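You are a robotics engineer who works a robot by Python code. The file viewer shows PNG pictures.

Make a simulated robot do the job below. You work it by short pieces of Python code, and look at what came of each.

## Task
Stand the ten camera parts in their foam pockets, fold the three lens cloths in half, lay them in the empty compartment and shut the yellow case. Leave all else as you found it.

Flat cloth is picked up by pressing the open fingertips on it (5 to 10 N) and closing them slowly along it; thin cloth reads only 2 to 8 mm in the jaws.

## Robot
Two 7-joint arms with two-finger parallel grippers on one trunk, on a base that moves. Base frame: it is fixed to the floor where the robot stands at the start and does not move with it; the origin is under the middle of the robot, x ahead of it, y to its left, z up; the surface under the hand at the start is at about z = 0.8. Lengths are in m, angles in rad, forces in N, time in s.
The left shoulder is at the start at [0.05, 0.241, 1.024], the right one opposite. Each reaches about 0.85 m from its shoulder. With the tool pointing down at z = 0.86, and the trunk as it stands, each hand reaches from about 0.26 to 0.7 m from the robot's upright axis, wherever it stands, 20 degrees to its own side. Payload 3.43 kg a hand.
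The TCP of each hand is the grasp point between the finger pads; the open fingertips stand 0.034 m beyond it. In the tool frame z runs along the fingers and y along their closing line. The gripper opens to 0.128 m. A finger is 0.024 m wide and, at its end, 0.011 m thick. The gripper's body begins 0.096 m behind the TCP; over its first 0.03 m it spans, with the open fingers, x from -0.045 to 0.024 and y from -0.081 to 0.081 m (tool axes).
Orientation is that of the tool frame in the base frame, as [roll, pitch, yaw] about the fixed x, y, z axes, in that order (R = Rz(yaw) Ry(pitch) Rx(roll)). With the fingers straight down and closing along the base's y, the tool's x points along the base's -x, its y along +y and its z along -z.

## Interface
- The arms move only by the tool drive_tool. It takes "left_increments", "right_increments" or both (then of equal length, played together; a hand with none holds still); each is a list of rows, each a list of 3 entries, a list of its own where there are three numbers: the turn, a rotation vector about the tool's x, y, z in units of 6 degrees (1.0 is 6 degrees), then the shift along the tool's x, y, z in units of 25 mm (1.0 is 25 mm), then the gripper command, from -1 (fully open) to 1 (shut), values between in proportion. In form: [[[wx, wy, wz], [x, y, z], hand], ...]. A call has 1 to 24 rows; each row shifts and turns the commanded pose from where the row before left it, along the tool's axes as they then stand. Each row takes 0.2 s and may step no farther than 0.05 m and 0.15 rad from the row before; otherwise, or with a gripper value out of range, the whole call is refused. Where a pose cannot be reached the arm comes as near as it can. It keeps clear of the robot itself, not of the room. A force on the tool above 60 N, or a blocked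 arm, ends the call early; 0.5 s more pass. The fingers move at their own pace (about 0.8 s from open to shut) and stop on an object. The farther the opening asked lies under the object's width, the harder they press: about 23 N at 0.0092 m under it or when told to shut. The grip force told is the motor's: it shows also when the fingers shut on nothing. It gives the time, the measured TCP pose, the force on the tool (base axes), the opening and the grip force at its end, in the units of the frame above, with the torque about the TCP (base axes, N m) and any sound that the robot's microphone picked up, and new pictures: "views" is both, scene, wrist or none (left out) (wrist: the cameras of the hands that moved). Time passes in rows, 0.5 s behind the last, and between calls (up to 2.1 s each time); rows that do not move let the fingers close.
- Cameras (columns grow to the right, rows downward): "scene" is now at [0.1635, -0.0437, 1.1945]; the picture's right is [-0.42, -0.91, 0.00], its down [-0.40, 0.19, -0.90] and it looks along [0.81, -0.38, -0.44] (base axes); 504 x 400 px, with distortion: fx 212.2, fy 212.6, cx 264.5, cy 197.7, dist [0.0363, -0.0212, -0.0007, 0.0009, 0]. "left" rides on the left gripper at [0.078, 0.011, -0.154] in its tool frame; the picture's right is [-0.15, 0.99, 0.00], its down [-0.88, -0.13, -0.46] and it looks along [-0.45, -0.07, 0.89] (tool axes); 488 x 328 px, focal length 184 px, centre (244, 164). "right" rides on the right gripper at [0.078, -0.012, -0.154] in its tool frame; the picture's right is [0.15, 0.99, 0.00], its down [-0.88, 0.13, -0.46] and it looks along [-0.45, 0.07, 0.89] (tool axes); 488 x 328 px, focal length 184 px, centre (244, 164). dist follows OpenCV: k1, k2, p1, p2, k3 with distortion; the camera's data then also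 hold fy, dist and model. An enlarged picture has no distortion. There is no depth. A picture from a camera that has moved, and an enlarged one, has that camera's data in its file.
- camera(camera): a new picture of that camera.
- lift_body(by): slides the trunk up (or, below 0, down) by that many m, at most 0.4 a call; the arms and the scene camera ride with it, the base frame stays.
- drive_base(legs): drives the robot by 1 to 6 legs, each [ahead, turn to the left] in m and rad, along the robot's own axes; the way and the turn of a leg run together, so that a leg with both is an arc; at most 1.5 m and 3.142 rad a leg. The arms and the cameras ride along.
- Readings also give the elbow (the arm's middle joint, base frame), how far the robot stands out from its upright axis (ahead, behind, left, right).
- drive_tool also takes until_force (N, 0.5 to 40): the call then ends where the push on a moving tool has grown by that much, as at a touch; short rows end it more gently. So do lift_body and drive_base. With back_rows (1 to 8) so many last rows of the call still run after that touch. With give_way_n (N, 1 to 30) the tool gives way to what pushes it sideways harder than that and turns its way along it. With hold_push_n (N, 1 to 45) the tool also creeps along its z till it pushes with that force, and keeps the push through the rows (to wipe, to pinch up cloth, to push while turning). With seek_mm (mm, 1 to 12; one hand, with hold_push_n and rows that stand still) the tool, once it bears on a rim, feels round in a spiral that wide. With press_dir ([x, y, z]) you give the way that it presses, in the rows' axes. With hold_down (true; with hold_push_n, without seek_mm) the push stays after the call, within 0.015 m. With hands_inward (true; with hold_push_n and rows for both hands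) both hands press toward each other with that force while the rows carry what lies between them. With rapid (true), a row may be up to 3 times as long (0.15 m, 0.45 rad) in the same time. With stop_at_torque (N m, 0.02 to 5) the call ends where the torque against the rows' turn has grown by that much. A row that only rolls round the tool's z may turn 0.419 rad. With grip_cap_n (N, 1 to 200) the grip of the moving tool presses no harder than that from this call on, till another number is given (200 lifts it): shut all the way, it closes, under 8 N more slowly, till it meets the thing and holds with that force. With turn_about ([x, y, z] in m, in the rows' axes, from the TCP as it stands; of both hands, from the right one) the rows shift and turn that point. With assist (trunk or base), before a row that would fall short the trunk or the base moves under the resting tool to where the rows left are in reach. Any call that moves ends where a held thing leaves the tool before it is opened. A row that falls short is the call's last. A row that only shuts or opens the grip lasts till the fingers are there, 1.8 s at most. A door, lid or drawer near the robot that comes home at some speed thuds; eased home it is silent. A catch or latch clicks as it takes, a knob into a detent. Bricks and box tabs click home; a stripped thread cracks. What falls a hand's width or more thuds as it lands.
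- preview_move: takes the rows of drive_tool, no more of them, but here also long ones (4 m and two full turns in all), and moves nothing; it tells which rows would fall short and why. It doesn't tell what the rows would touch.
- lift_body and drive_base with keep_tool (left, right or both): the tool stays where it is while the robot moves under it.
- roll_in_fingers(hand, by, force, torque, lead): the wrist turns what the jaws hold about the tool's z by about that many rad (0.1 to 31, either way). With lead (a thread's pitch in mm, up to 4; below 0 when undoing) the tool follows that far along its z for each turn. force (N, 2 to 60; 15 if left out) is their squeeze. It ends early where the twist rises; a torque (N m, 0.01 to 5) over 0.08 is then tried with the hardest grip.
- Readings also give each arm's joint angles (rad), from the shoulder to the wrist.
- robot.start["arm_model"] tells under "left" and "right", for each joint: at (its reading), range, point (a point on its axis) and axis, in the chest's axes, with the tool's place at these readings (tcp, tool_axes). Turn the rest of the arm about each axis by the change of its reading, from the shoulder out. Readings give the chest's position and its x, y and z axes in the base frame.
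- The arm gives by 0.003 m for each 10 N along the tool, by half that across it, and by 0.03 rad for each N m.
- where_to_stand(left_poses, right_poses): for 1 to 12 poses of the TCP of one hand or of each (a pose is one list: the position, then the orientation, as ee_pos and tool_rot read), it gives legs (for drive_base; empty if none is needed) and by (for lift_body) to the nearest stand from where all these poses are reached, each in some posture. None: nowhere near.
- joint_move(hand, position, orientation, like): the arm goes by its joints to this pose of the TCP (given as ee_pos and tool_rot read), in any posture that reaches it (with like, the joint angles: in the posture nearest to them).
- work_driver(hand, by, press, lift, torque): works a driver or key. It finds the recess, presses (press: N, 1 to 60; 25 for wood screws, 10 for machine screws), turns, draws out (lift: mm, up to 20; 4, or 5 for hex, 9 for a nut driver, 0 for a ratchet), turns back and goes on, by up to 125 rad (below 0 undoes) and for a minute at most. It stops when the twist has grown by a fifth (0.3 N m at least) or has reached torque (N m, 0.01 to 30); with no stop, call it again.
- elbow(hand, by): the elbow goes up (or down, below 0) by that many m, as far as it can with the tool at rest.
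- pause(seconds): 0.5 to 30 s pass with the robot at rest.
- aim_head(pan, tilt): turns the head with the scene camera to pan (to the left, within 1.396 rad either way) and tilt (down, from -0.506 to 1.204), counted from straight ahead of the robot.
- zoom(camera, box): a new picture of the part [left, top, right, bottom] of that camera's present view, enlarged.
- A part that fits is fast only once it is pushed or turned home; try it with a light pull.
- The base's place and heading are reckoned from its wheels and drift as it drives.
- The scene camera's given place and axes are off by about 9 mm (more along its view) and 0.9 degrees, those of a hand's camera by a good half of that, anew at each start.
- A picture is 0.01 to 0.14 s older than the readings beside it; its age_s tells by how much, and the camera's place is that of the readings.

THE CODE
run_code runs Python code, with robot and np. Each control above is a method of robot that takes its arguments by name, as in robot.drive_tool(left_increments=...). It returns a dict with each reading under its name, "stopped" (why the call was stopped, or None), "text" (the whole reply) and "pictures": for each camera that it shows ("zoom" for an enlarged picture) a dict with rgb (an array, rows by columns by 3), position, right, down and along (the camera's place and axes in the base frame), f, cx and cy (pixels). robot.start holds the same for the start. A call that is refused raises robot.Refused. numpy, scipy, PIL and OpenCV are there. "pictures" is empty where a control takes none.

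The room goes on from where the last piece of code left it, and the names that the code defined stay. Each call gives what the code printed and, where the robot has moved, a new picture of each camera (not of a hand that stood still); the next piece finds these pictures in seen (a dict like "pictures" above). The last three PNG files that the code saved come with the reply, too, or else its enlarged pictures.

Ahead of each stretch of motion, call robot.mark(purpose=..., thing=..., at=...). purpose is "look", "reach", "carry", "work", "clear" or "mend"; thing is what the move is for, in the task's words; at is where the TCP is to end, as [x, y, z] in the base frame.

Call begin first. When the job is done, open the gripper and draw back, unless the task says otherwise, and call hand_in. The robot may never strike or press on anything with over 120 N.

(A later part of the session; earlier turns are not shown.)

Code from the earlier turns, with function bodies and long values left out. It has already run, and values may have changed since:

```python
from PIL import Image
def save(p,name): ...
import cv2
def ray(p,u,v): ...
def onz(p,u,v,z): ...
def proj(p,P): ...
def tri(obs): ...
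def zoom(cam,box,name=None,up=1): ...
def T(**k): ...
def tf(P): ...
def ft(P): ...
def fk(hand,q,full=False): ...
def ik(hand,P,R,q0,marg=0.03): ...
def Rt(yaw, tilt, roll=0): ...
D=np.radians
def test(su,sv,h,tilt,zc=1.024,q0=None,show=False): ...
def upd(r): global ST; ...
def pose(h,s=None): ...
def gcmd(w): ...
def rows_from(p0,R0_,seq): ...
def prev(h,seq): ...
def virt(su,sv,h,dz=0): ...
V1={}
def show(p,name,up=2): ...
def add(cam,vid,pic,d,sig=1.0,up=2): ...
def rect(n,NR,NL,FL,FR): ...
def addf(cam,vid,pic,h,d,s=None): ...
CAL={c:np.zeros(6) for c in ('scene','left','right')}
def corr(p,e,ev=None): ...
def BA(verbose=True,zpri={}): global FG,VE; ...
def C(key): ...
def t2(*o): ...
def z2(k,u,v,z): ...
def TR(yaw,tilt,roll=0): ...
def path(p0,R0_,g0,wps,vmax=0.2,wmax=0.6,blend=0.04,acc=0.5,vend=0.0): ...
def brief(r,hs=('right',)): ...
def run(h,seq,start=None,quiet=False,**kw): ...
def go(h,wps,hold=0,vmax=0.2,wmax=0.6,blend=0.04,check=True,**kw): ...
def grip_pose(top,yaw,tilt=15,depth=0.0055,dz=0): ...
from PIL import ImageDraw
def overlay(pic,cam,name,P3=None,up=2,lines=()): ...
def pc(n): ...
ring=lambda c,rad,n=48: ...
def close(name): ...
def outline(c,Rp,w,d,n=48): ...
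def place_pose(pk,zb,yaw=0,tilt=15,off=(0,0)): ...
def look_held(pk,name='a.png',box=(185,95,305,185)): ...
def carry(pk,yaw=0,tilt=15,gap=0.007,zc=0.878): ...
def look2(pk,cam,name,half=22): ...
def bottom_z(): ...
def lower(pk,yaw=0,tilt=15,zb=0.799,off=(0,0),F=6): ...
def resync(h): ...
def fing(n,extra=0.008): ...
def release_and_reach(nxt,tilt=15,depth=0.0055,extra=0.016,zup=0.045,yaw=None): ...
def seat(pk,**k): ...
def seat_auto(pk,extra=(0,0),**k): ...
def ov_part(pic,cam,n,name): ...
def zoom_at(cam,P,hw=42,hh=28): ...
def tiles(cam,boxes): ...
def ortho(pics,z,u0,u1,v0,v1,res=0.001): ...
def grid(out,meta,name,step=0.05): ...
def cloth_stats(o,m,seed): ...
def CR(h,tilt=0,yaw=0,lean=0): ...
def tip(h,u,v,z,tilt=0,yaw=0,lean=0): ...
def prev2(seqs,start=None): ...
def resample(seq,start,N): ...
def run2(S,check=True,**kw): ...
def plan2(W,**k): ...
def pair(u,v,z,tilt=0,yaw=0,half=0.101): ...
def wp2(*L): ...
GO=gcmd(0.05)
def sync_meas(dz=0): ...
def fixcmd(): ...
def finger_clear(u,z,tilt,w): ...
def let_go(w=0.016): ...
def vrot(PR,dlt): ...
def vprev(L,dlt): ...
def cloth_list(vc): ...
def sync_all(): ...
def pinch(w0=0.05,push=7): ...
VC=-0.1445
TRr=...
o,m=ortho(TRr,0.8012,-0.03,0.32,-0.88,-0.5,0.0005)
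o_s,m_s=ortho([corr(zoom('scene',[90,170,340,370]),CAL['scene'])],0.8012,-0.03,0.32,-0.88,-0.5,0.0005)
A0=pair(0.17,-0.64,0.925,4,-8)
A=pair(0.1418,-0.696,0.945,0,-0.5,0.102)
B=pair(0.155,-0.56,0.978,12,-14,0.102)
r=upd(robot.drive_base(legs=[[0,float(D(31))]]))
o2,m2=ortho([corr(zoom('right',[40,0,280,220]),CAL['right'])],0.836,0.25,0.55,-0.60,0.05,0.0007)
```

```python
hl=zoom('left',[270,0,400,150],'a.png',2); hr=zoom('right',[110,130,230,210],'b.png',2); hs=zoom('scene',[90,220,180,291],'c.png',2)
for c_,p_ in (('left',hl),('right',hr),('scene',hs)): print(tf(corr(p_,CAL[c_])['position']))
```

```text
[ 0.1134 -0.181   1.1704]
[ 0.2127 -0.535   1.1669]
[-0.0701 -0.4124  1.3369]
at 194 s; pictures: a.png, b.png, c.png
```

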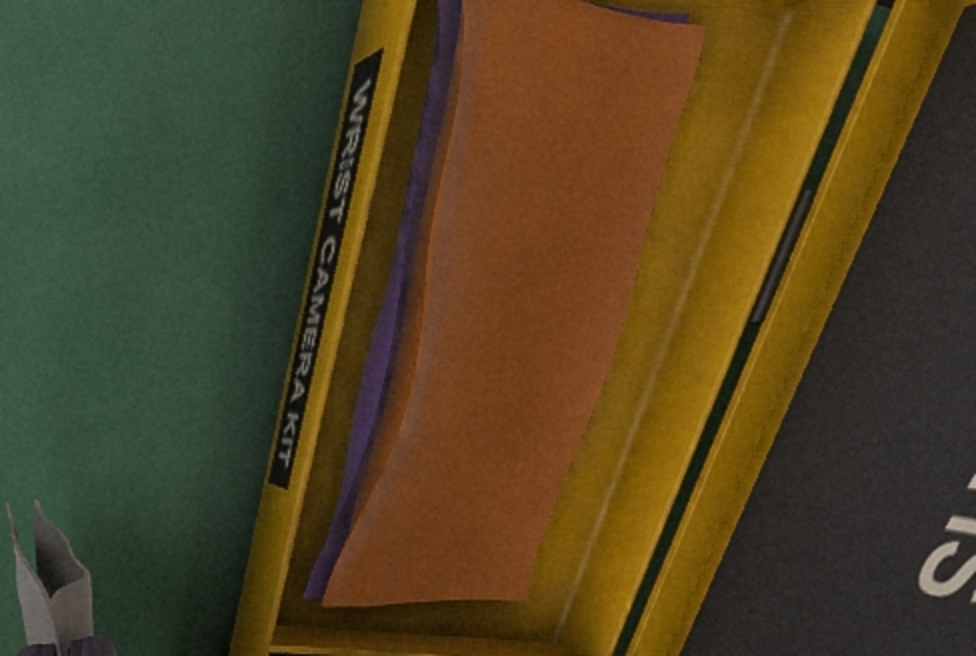

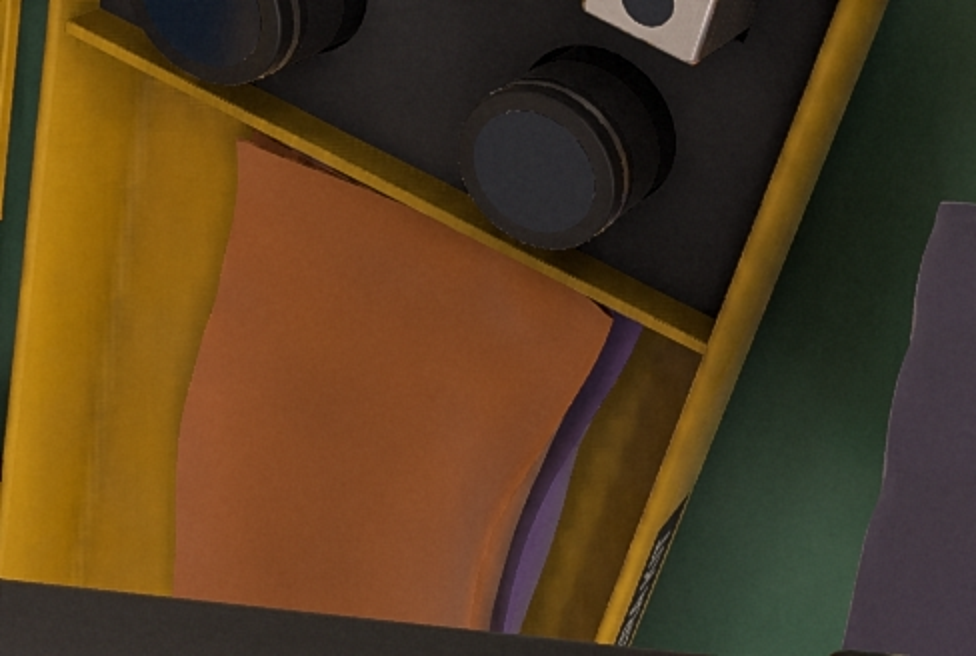

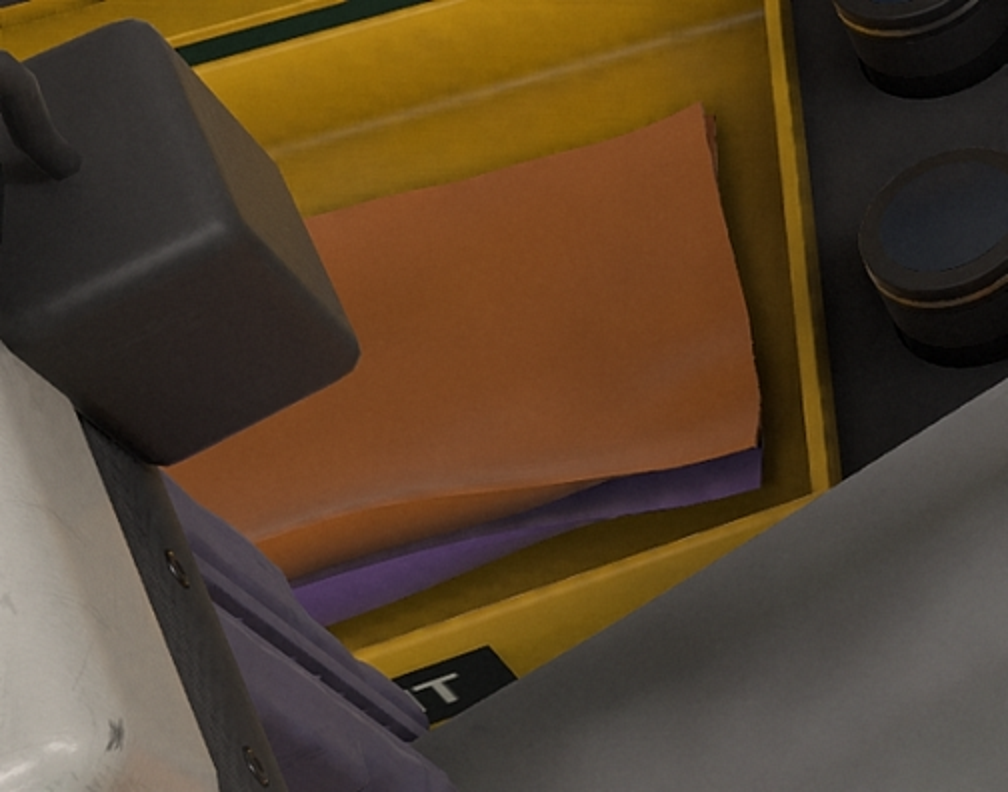

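```python
A2=pair(0.22,-0.18,0.976,17,2,0.102); A3=pair(0.31,VC,0.978,28,0,0.102); B=pair(0.44,VC,0.968,35,0,0.102); B2=pair(0.455,VC,0.936,35,0,0.102)
r=run2(plan2(wp2((A2,1.0),(A3,1.0),(B,1.0),(B2,1.0)),vmax=0.13,blend=[0.05,0.04,0.02]))
hl=zoom('left',[150,85,292,180],'a.png',2); hr=zoom('right',[215,85,357,180],'b.png',2)
```

```text
left t 198.4 tcp [ 0.4354 -0.043   0.9641] err mm [-0.1 -0.5  0.2] rot [ 0.17  0.13 -0.22] F [1.1 0.2 0.7] w 0.0024 grip 23.1 stopped None
  > left joints allow a turn about the tool's z of: [1.745, -4.014]
  > right joints allow a turn about the tool's z of: [3.665, -2.793]
right t 198.4 tcp [ 0.4353 -0.2457  0.9647] err mm [-0.2  0.8  0.8] rot [ 0.23 -0.1   0.1 ] F [ 1.6 -0.2  0.6] w 0.0024 grip 23.4 stopped None
  >
at 199 s; pictures: scene, right, left, a.png, b.png
```

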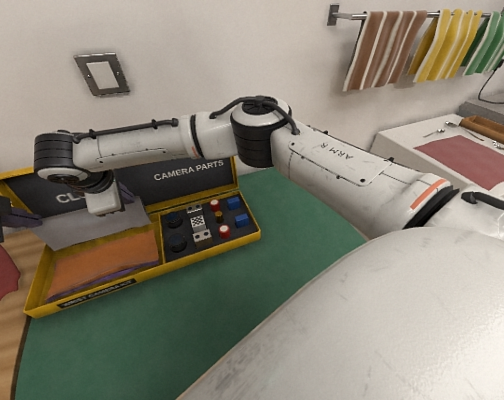

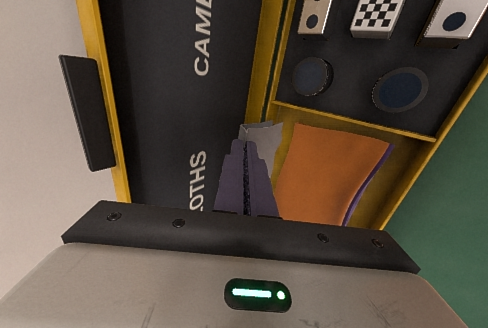

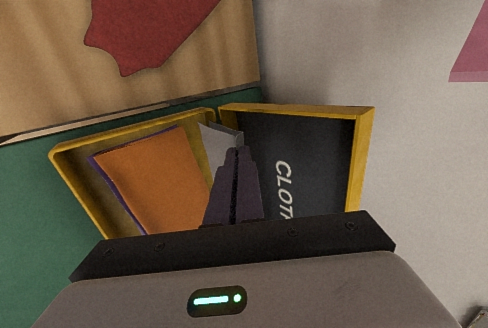

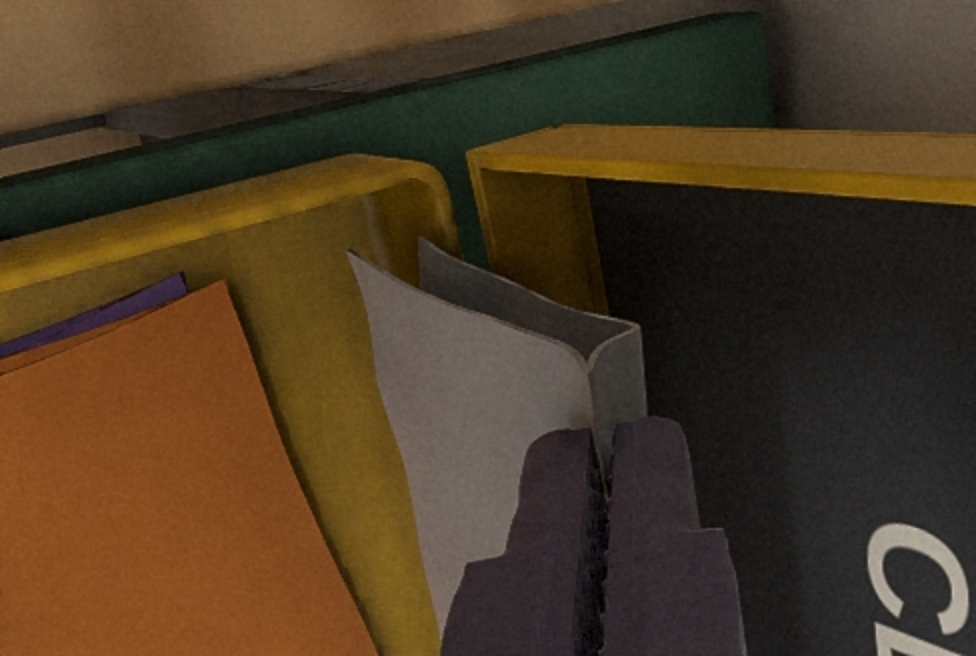

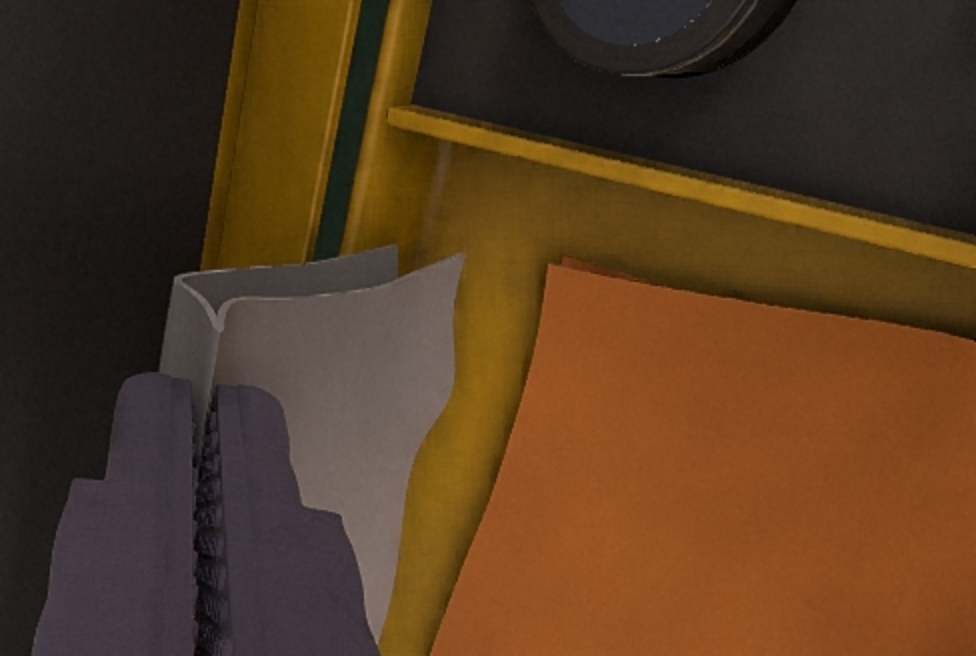

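```python
M1=pair(0.420,VC,0.906,34,0,0.102); M2=pair(0.381,VC,0.859,32,0,0.102); E=pair(0.356,VC,0.831,33,0,0.102)
r=run2(plan2(wp2((M1,1.0),(M2,1.0),(E,1.0)),vmax=0.07,blend=0.03))
hl=zoom('left',[150,70,350,204],'a.png',2); hr=zoom('right',[140,70,340,204],'b.png',2)
```

```text
left t 202.2 tcp [ 0.3372 -0.043   0.86  ] err mm [-0.2 -0.5  0.5] rot [-0.   -0.32 -0.1 ] F [-2.  -1.3 -1.2] w 0.0024 grip 23.3 stopped None
  > left joints allow a turn about the tool's z of: [2.443, -5.061]
  > right joints allow a turn about the tool's z of: [3.665, -3.316]
right t 202.2 tcp [ 0.3376 -0.246   0.8598] err mm [0.1 0.5 0.3] rot [-0.    0.14  0.39] F [ 3.6  1.2 -2. ] w 0.0024 grip 23.1 stopped None
  >
at 202 s; pictures: scene, right, left, a.png, b.png
```

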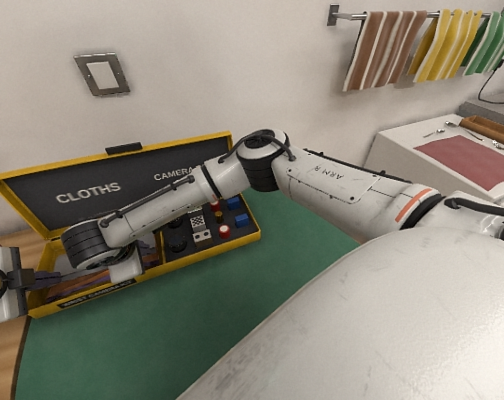

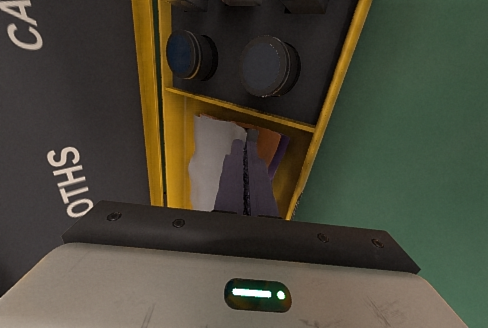

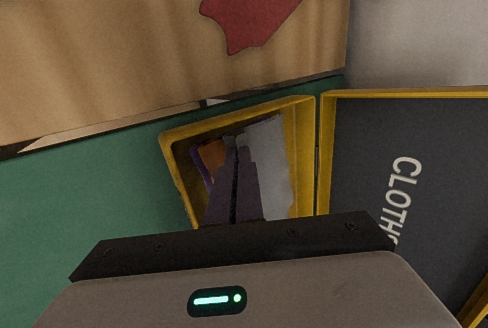

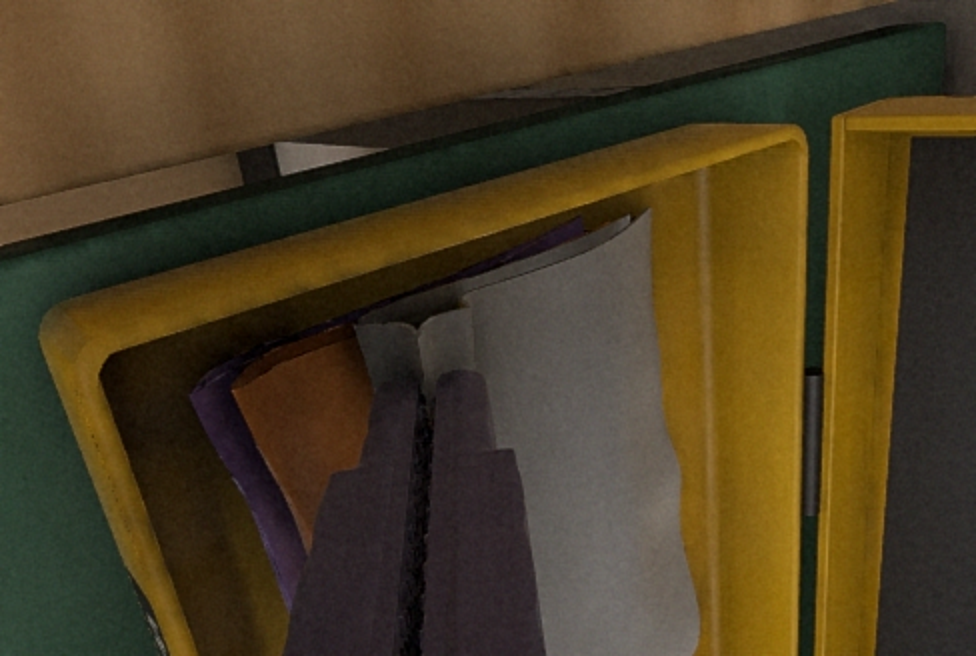

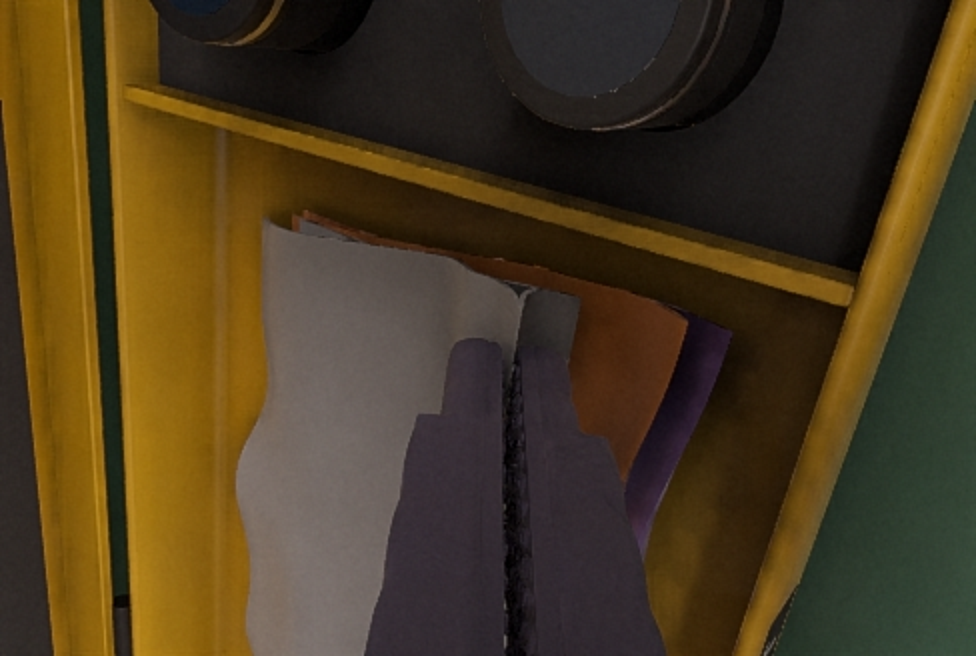

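```python
hl=zoom('left',[235,100,345,220],'a.png',2); hr=zoom('right',[160,105,250,215],'b.png',2); hs=zoom('scene',[30,215,170,310],'c.png',2)
```

```text
at 202 s; pictures: a.png, b.png, c.png
```

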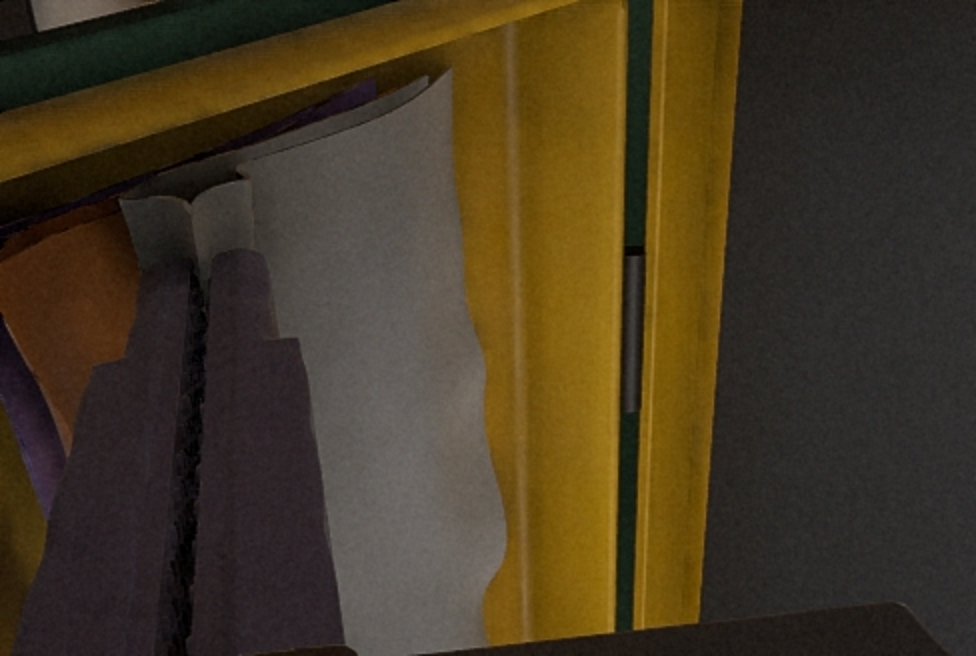

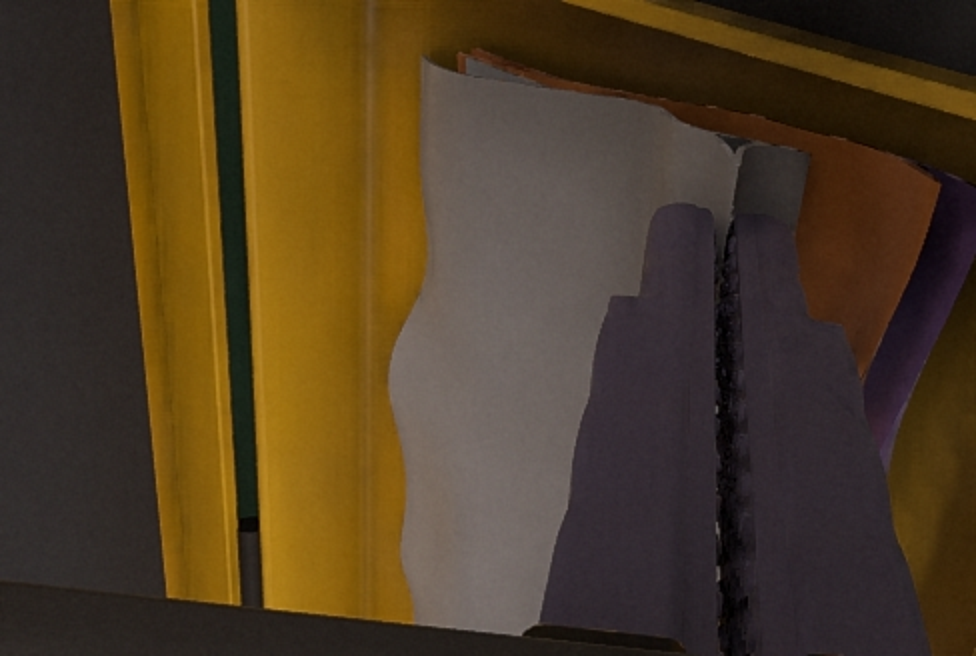

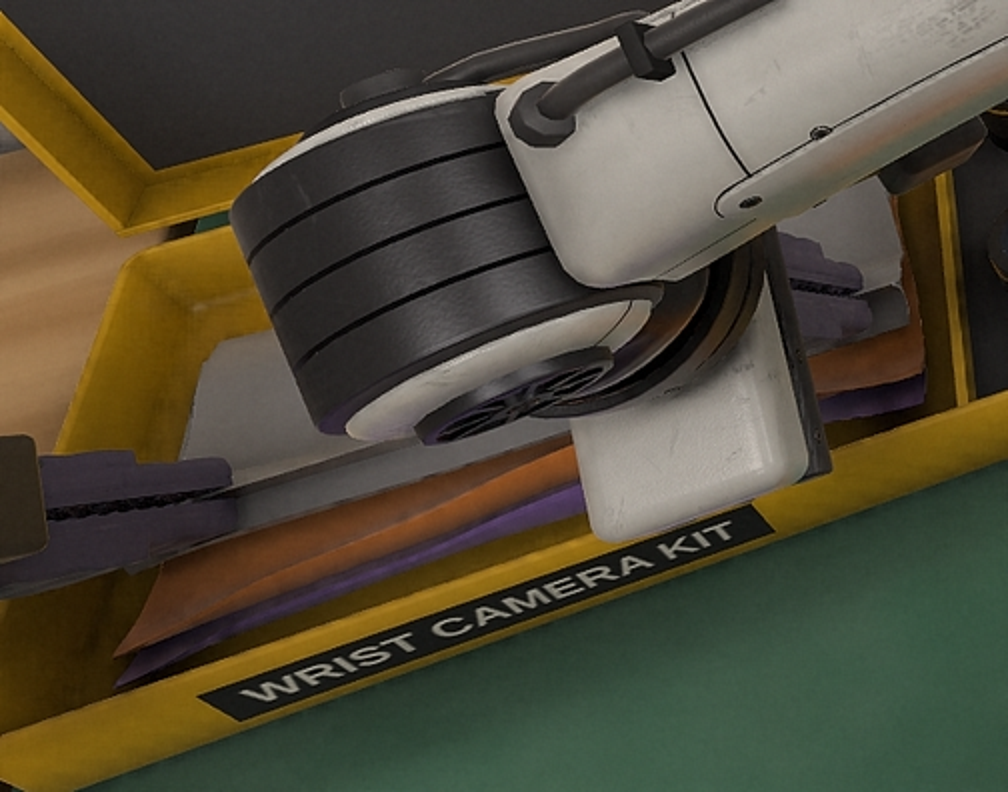

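```python
def edge_curve(pic,cam,side):
    im=cv2.GaussianBlur(pic['rgb'],(5,5),0).astype(float); yel=(im[...,0]-im[...,2])/(im.sum(2)+1)>0.2
    q=corr(pic,CAL[cam]); out=[]
    for y in range(45,305,3):
        if side>0:
            xs=[x for x in range(205,270) if yel[y,x]]
            x=xs[0] if xs else None
        else:
            xs=[x for x in range(170,235) if not yel[y,x]]
            x=xs[0] if xs else None
        if x is not None: out.append((x,y+0.5))
    return q,out
qL,eL=edge_curve(hl,'left',1); qR,eR=edge_curve(hr,'right',-1)
import matplotlib; matplotlib.use('Agg'); import matplotlib.pyplot as plt
fig,ax=plt.subplots(4,1,figsize=(10,9))
for a_,z in zip(ax,(0.805,0.812,0.82,0.828)):
    for q,e,c in ((qL,eL,'b'),(qR,eR,'r')):
        P=np.array([tf(onz(q,x,y,z)) for x,y in e]); a_.plot(P[:,1],P[:,0],c+'.')
    a_.set_title(z); a_.set_xlim(0,-0.29); a_.set_ylim(0.435,0.485); a_.grid()
plt.tight_layout(); plt.savefig('a.png')
```

```text
Traceback (most recent call last):
  File "code73", line 14, in <module>
    import matplotlib; matplotlib.use('Agg'); import matplotlib.pyplot as plt
    ^^^^^^^^^^^^^^^^^
ModuleNotFoundError: No module named 'matplotlib'
at 202 s; pictures: none, as the robot has not moved
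```

```python
im=Image.new('RGB',(900,800),'white'); d=ImageDraw.Draw(im)
for i,z in enumerate((0.805,0.812,0.82,0.828)):
    d.text((2,i*200+2),str(z),fill='black')
    for uu in (0.44,0.45,0.46,0.47,0.48): y=i*200+(0.49-uu)*3000; d.line([0,y,900,y],fill=(220,220,220)); d.text((860,y-10),str(uu),fill='black')
    for q,e,c in ((qL,eL,'blue'),(qR,eR,'red')):
        for x,y in e:
            P=tf(onz(q,x,y,z)); X,Y=-P[1]*3000,i*200+(0.49-P[0])*3000; d.ellipse([X-2,Y-2,X+2,Y+2],fill=c)
im.save('a.png'); print(tf(qL['position']),tf(qR['position']))
```

```text
[0.2648 0.0426 1.0039] [ 0.2628 -0.3253  0.9992]
at 202 s; pictures: a.png
```

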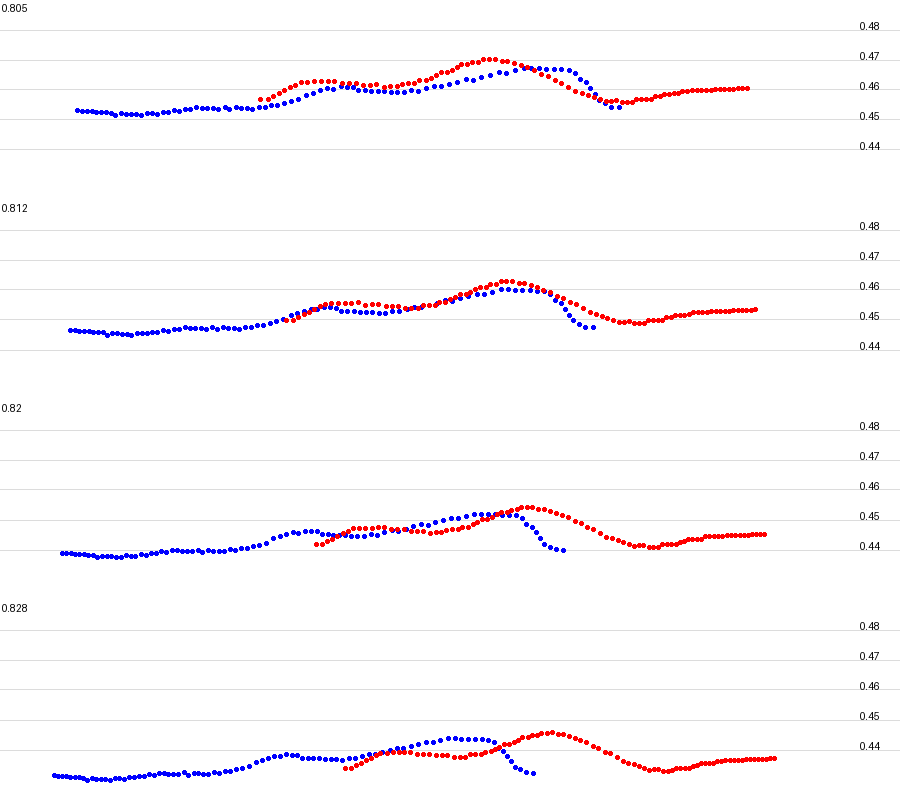

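```python
U1=pair(0.329,VC,0.873,33,0,0.102)
Ul=tip('left',0.24,0.0,0.99,15); Ur=tip('right',0.27,-0.33,1.02,25)
robot.mark(purpose='clear',thing='grey lens cloth',at=list(map(float,Ur[0])))
g=let_go()
r=run2(plan2({'left':[(*U1['left'],g),(*Ul,g)],'right':[(*U1['right'],g),(*Ur,GO)]},vmax=0.14,blend=0.02))
hl=zoom('left',[210,60,410,194],'a.png',2); hr=zoom('right',[0,40,300,241],'b.png',2); hs=zoom('scene',[10,190,180,325],'c.png',2)
```

```text
left t 203.1 tcp [ 0.3375 -0.0412  0.8599] err mm [-0.   1.3  0.4] rot [ 0.11 -0.32 -0.05] F [-1.9  0.8 -1.5] w 0.0164 grip 0.2 stopped None
  > left_mean force: [-1.93, 0.2, -1.41]
  > right_mean force: [3.41, -0.83, -2.21]
  > left joints allow a turn about the tool's z of: [2.443, -5.061]
  > right joints allow a turn about the tool's z of: [3.665, -3.316]
right t 203.1 tcp [ 0.3374 -0.2465  0.8592] err mm [-0.1 -0.  -0.3] rot [ 0.    0.19 -0.13] F [ 3.4 -1.2 -2.5] w 0.0154 grip 0.0 stopped None
  > 
left t 205.7 tcp [0.2314 0.0002 1.0227] err mm [ 0.2  0.2 -0.1] rot [-0.11  0.07 -0.22] F [-2.2 -0.3 -2.2] w 0.0164 grip 0.1 stopped None
  > left joints allow a turn about the tool's z of: [1.92, -4.189]
  > right joints allow a turn about the tool's z of: [2.793, -3.142]
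right t 205.7 tcp [ 0.2558 -0.3299  1.0515] err mm [0.2 0.1 0.7] rot [-0.   -0.07 -0.24] F [ 4.1 -1.4 -1.2] w 0.0504 grip 0.1 stopped None
  >
at 206 s; pictures: scene, right, left, a.png, b.png, c.png
```

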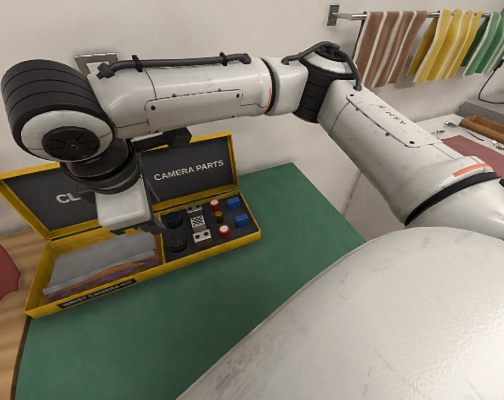

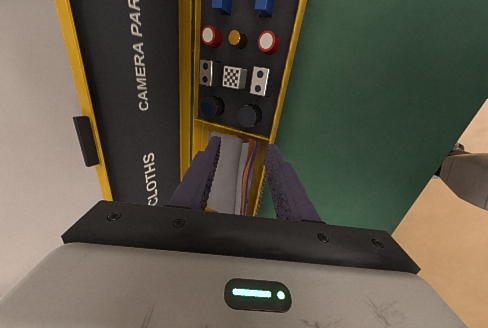

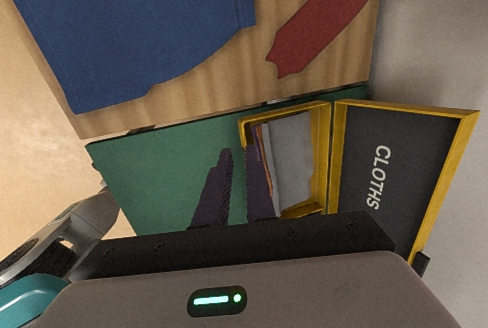

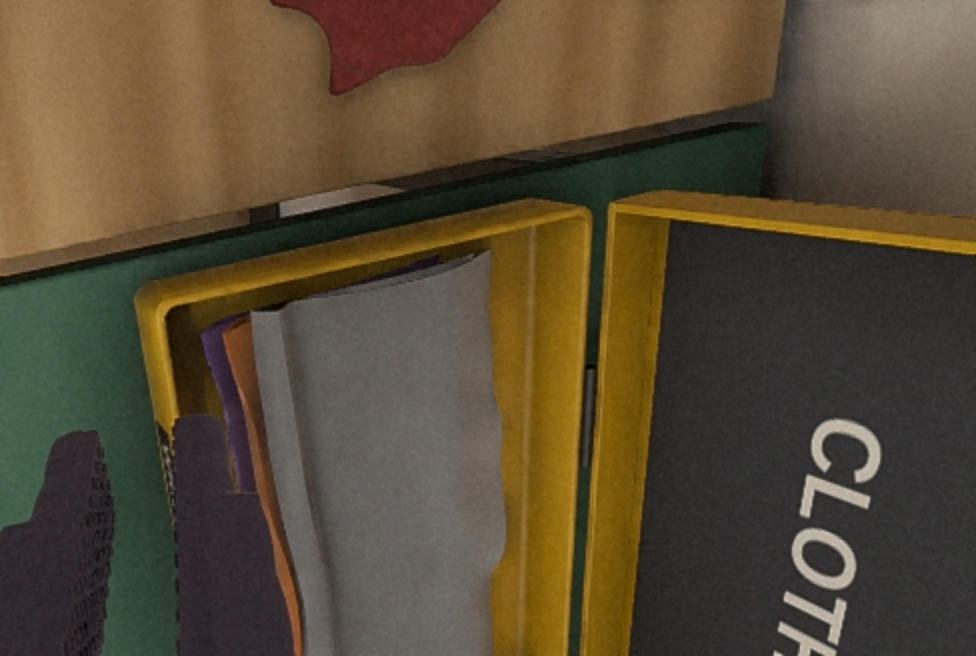

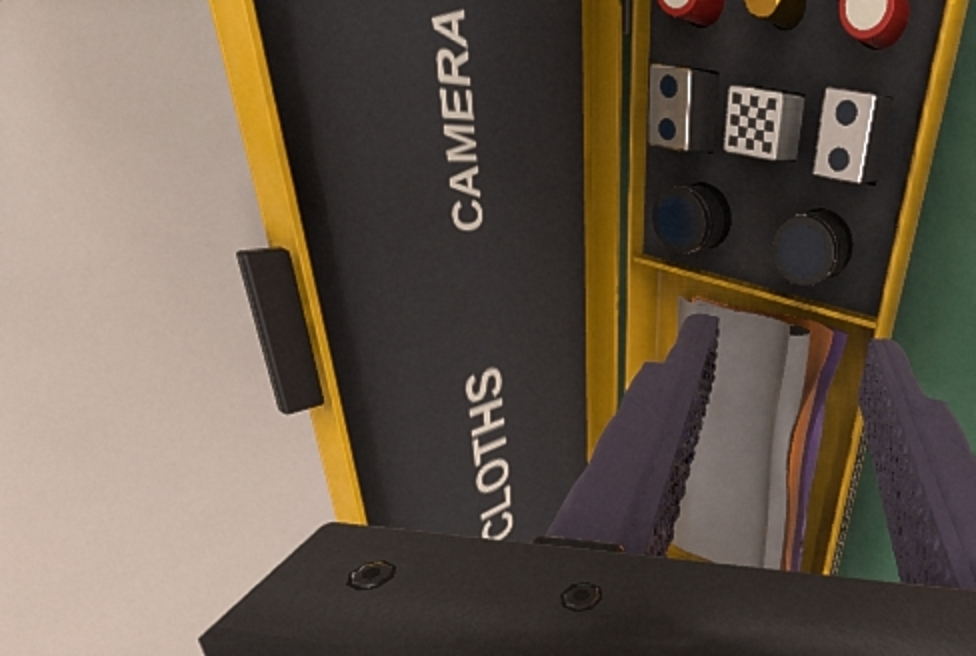

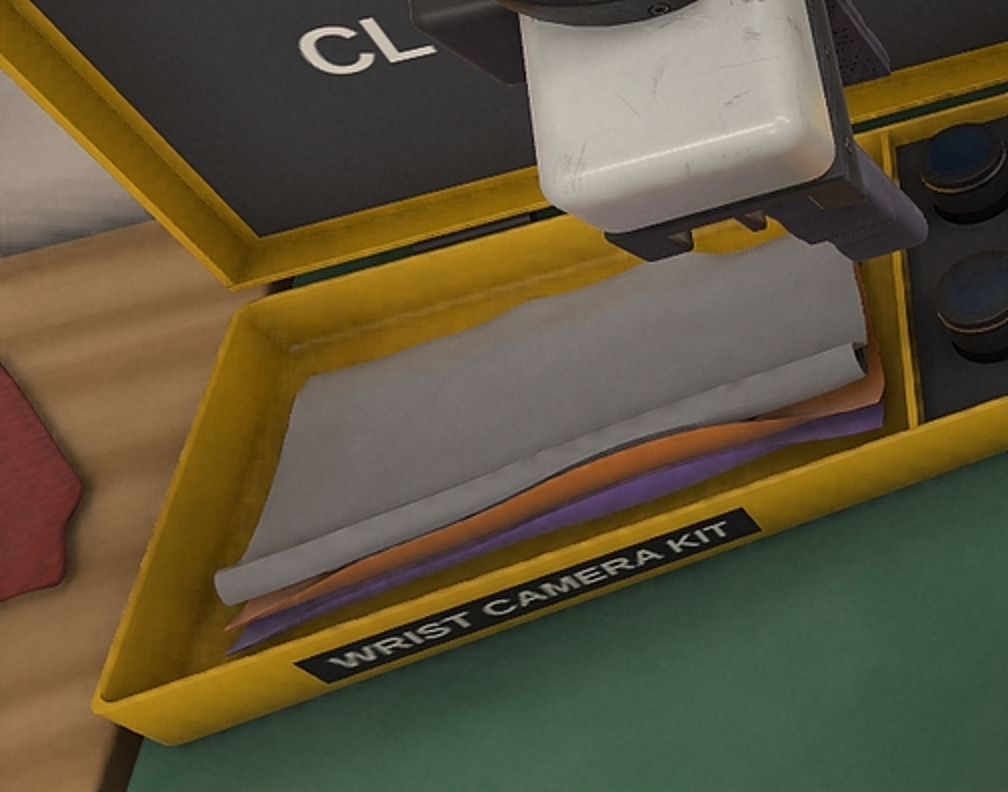

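```python
hl=zoom('left',[235,105,317,160],'a.png',2); hr=zoom('right',[200,120,282,175],'b.png',2); hs=zoom('scene',[30,250,114,317],'c.png',2); hs2=zoom('scene',[100,215,184,282])
```

```text
at 206 s; pictures: a.png, b.png, c.png
```

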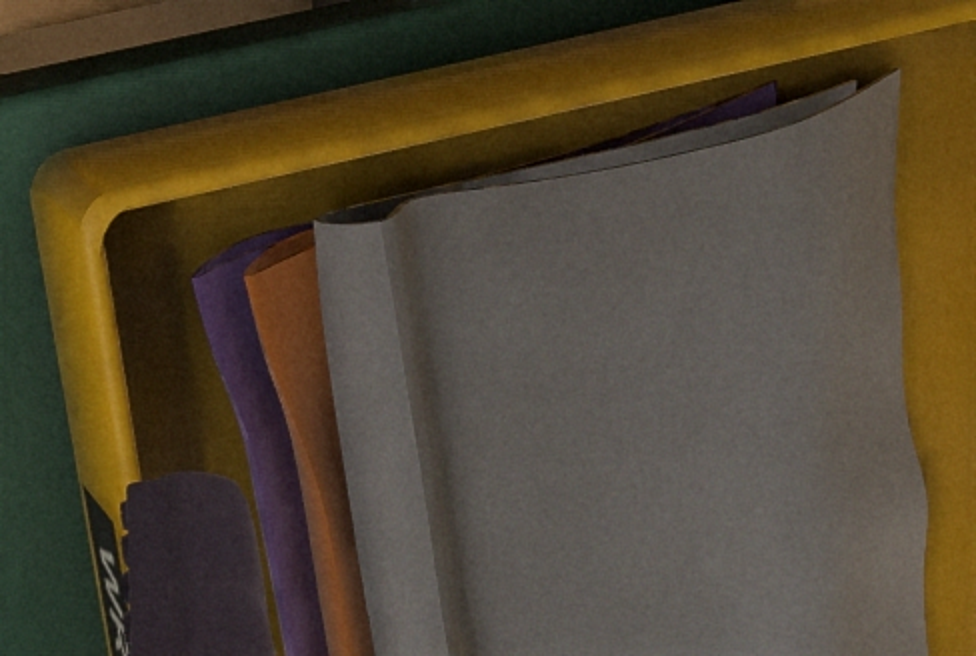

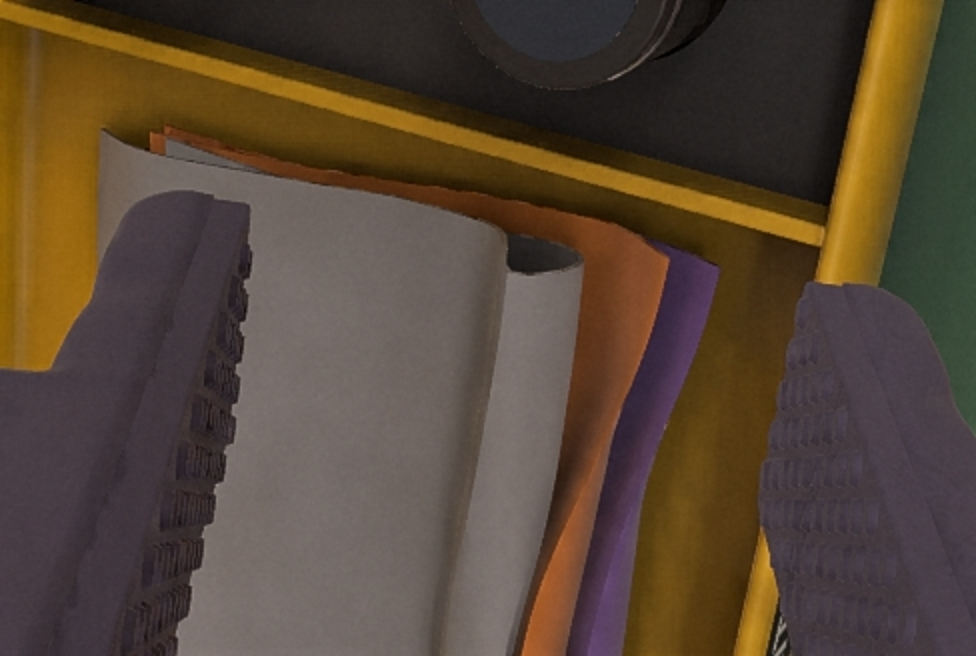

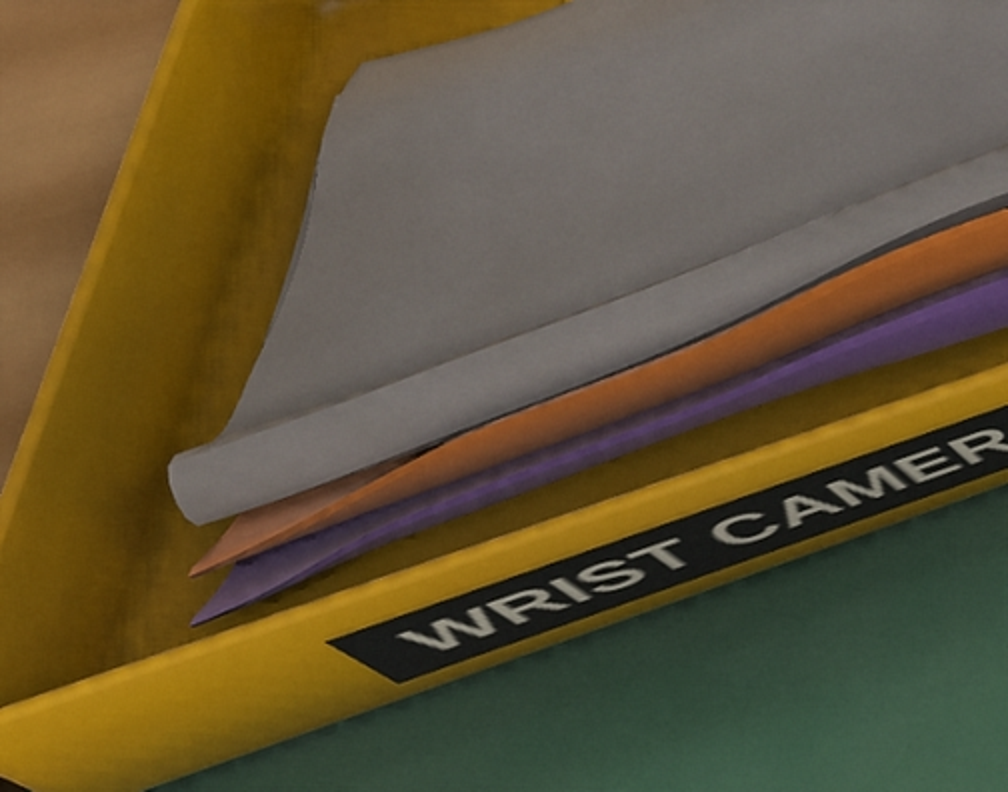

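```python
show(hs2,'a.png')
qL=corr(hl,CAL['left']);qR=corr(hr,CAL['right']);qS=corr(hs,CAL['scene']);qS2=corr(hs2,CAL['scene'])
def tt(*o):
    X,e=tri([(q,u/2,v/2) for q,u,v in o]); return tf(X),e
print('grey top L',tt((qL,384,221),(qS,172,456)),'grey front L',tt((qL,314,219),(qS,197,526)))
print('orange crease L',tt((qL,244,275),(qS,189,576)),'purple crease L',tt((qL,191,276),(qS,190,626)))
print('grey far L',tt((qL,900,69),(qS,363,62)),'lower',tt((qL,856,80),(qS,337,94)))
for nm,(u,v,z) in dict(greyfarR=(102,128,0.805),lowR=(165,138,0.812),orfar=(151,133,0.81),orcr=(669,258,0.812),pucr=(719,266,0.807)).items(): print(nm,tf(onz(qR,u/2,v/2,z)))
```

```text
grey top L (array([ 0.338 , -0.0196,  0.829 ]), [0.0013, 0.0013]) grey front L (array([ 0.3286, -0.0195,  0.8176]), [0.0007, 0.0007])
orange crease L (array([ 0.3131, -0.0249,  0.8231]), [0.0008, 0.0008]) purple crease L (array([ 0.3048, -0.0244,  0.8185]), [0.0008, 0.0008])
grey far L (array([ 0.4506, -0.019 ,  0.8091]), [0.0012, 0.0012]) lower (array([ 0.4391, -0.0182,  0.8128]), [0.0013, 0.0013])
greyfarR [ 0.4596 -0.2584  0.805 ]
lowR [ 0.4392 -0.2629  0.812 ]
orfar [ 0.4439 -0.2624  0.81  ]
orcr [ 0.3237 -0.2686  0.812 ]
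pucr [ 0.3149 -0.2681  0.807 ]
at 206 s; pictures: a.png
```

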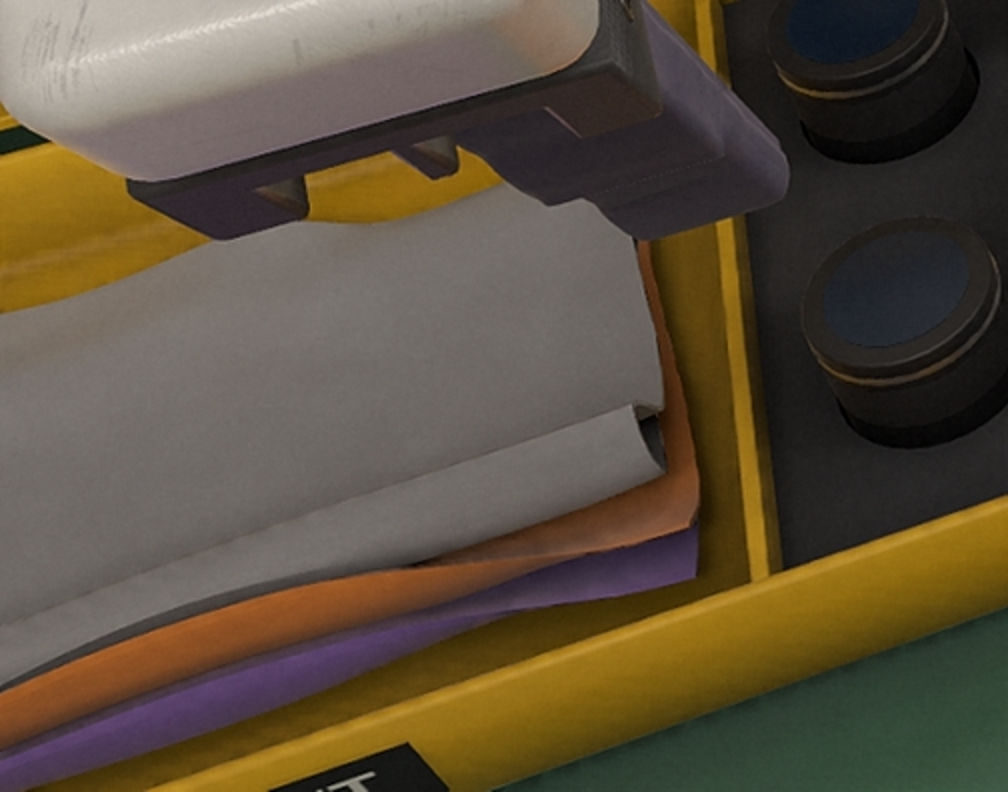

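```python
tr_=zoom('right',[55,110,137,175],'a.png',2); tl_=zoom('left',[310,85,488,290],'b.png',2); show(V1['s_f'],'c.png')
print(tf(corr(tr_,CAL['right'])['position']),tf(corr(tl_,CAL['left'])['position']))
```

```text
[ 0.2002 -0.4083  1.2001] [0.2083 0.0861 1.182 ]
at 206 s; pictures: a.png, b.png, c.png
```

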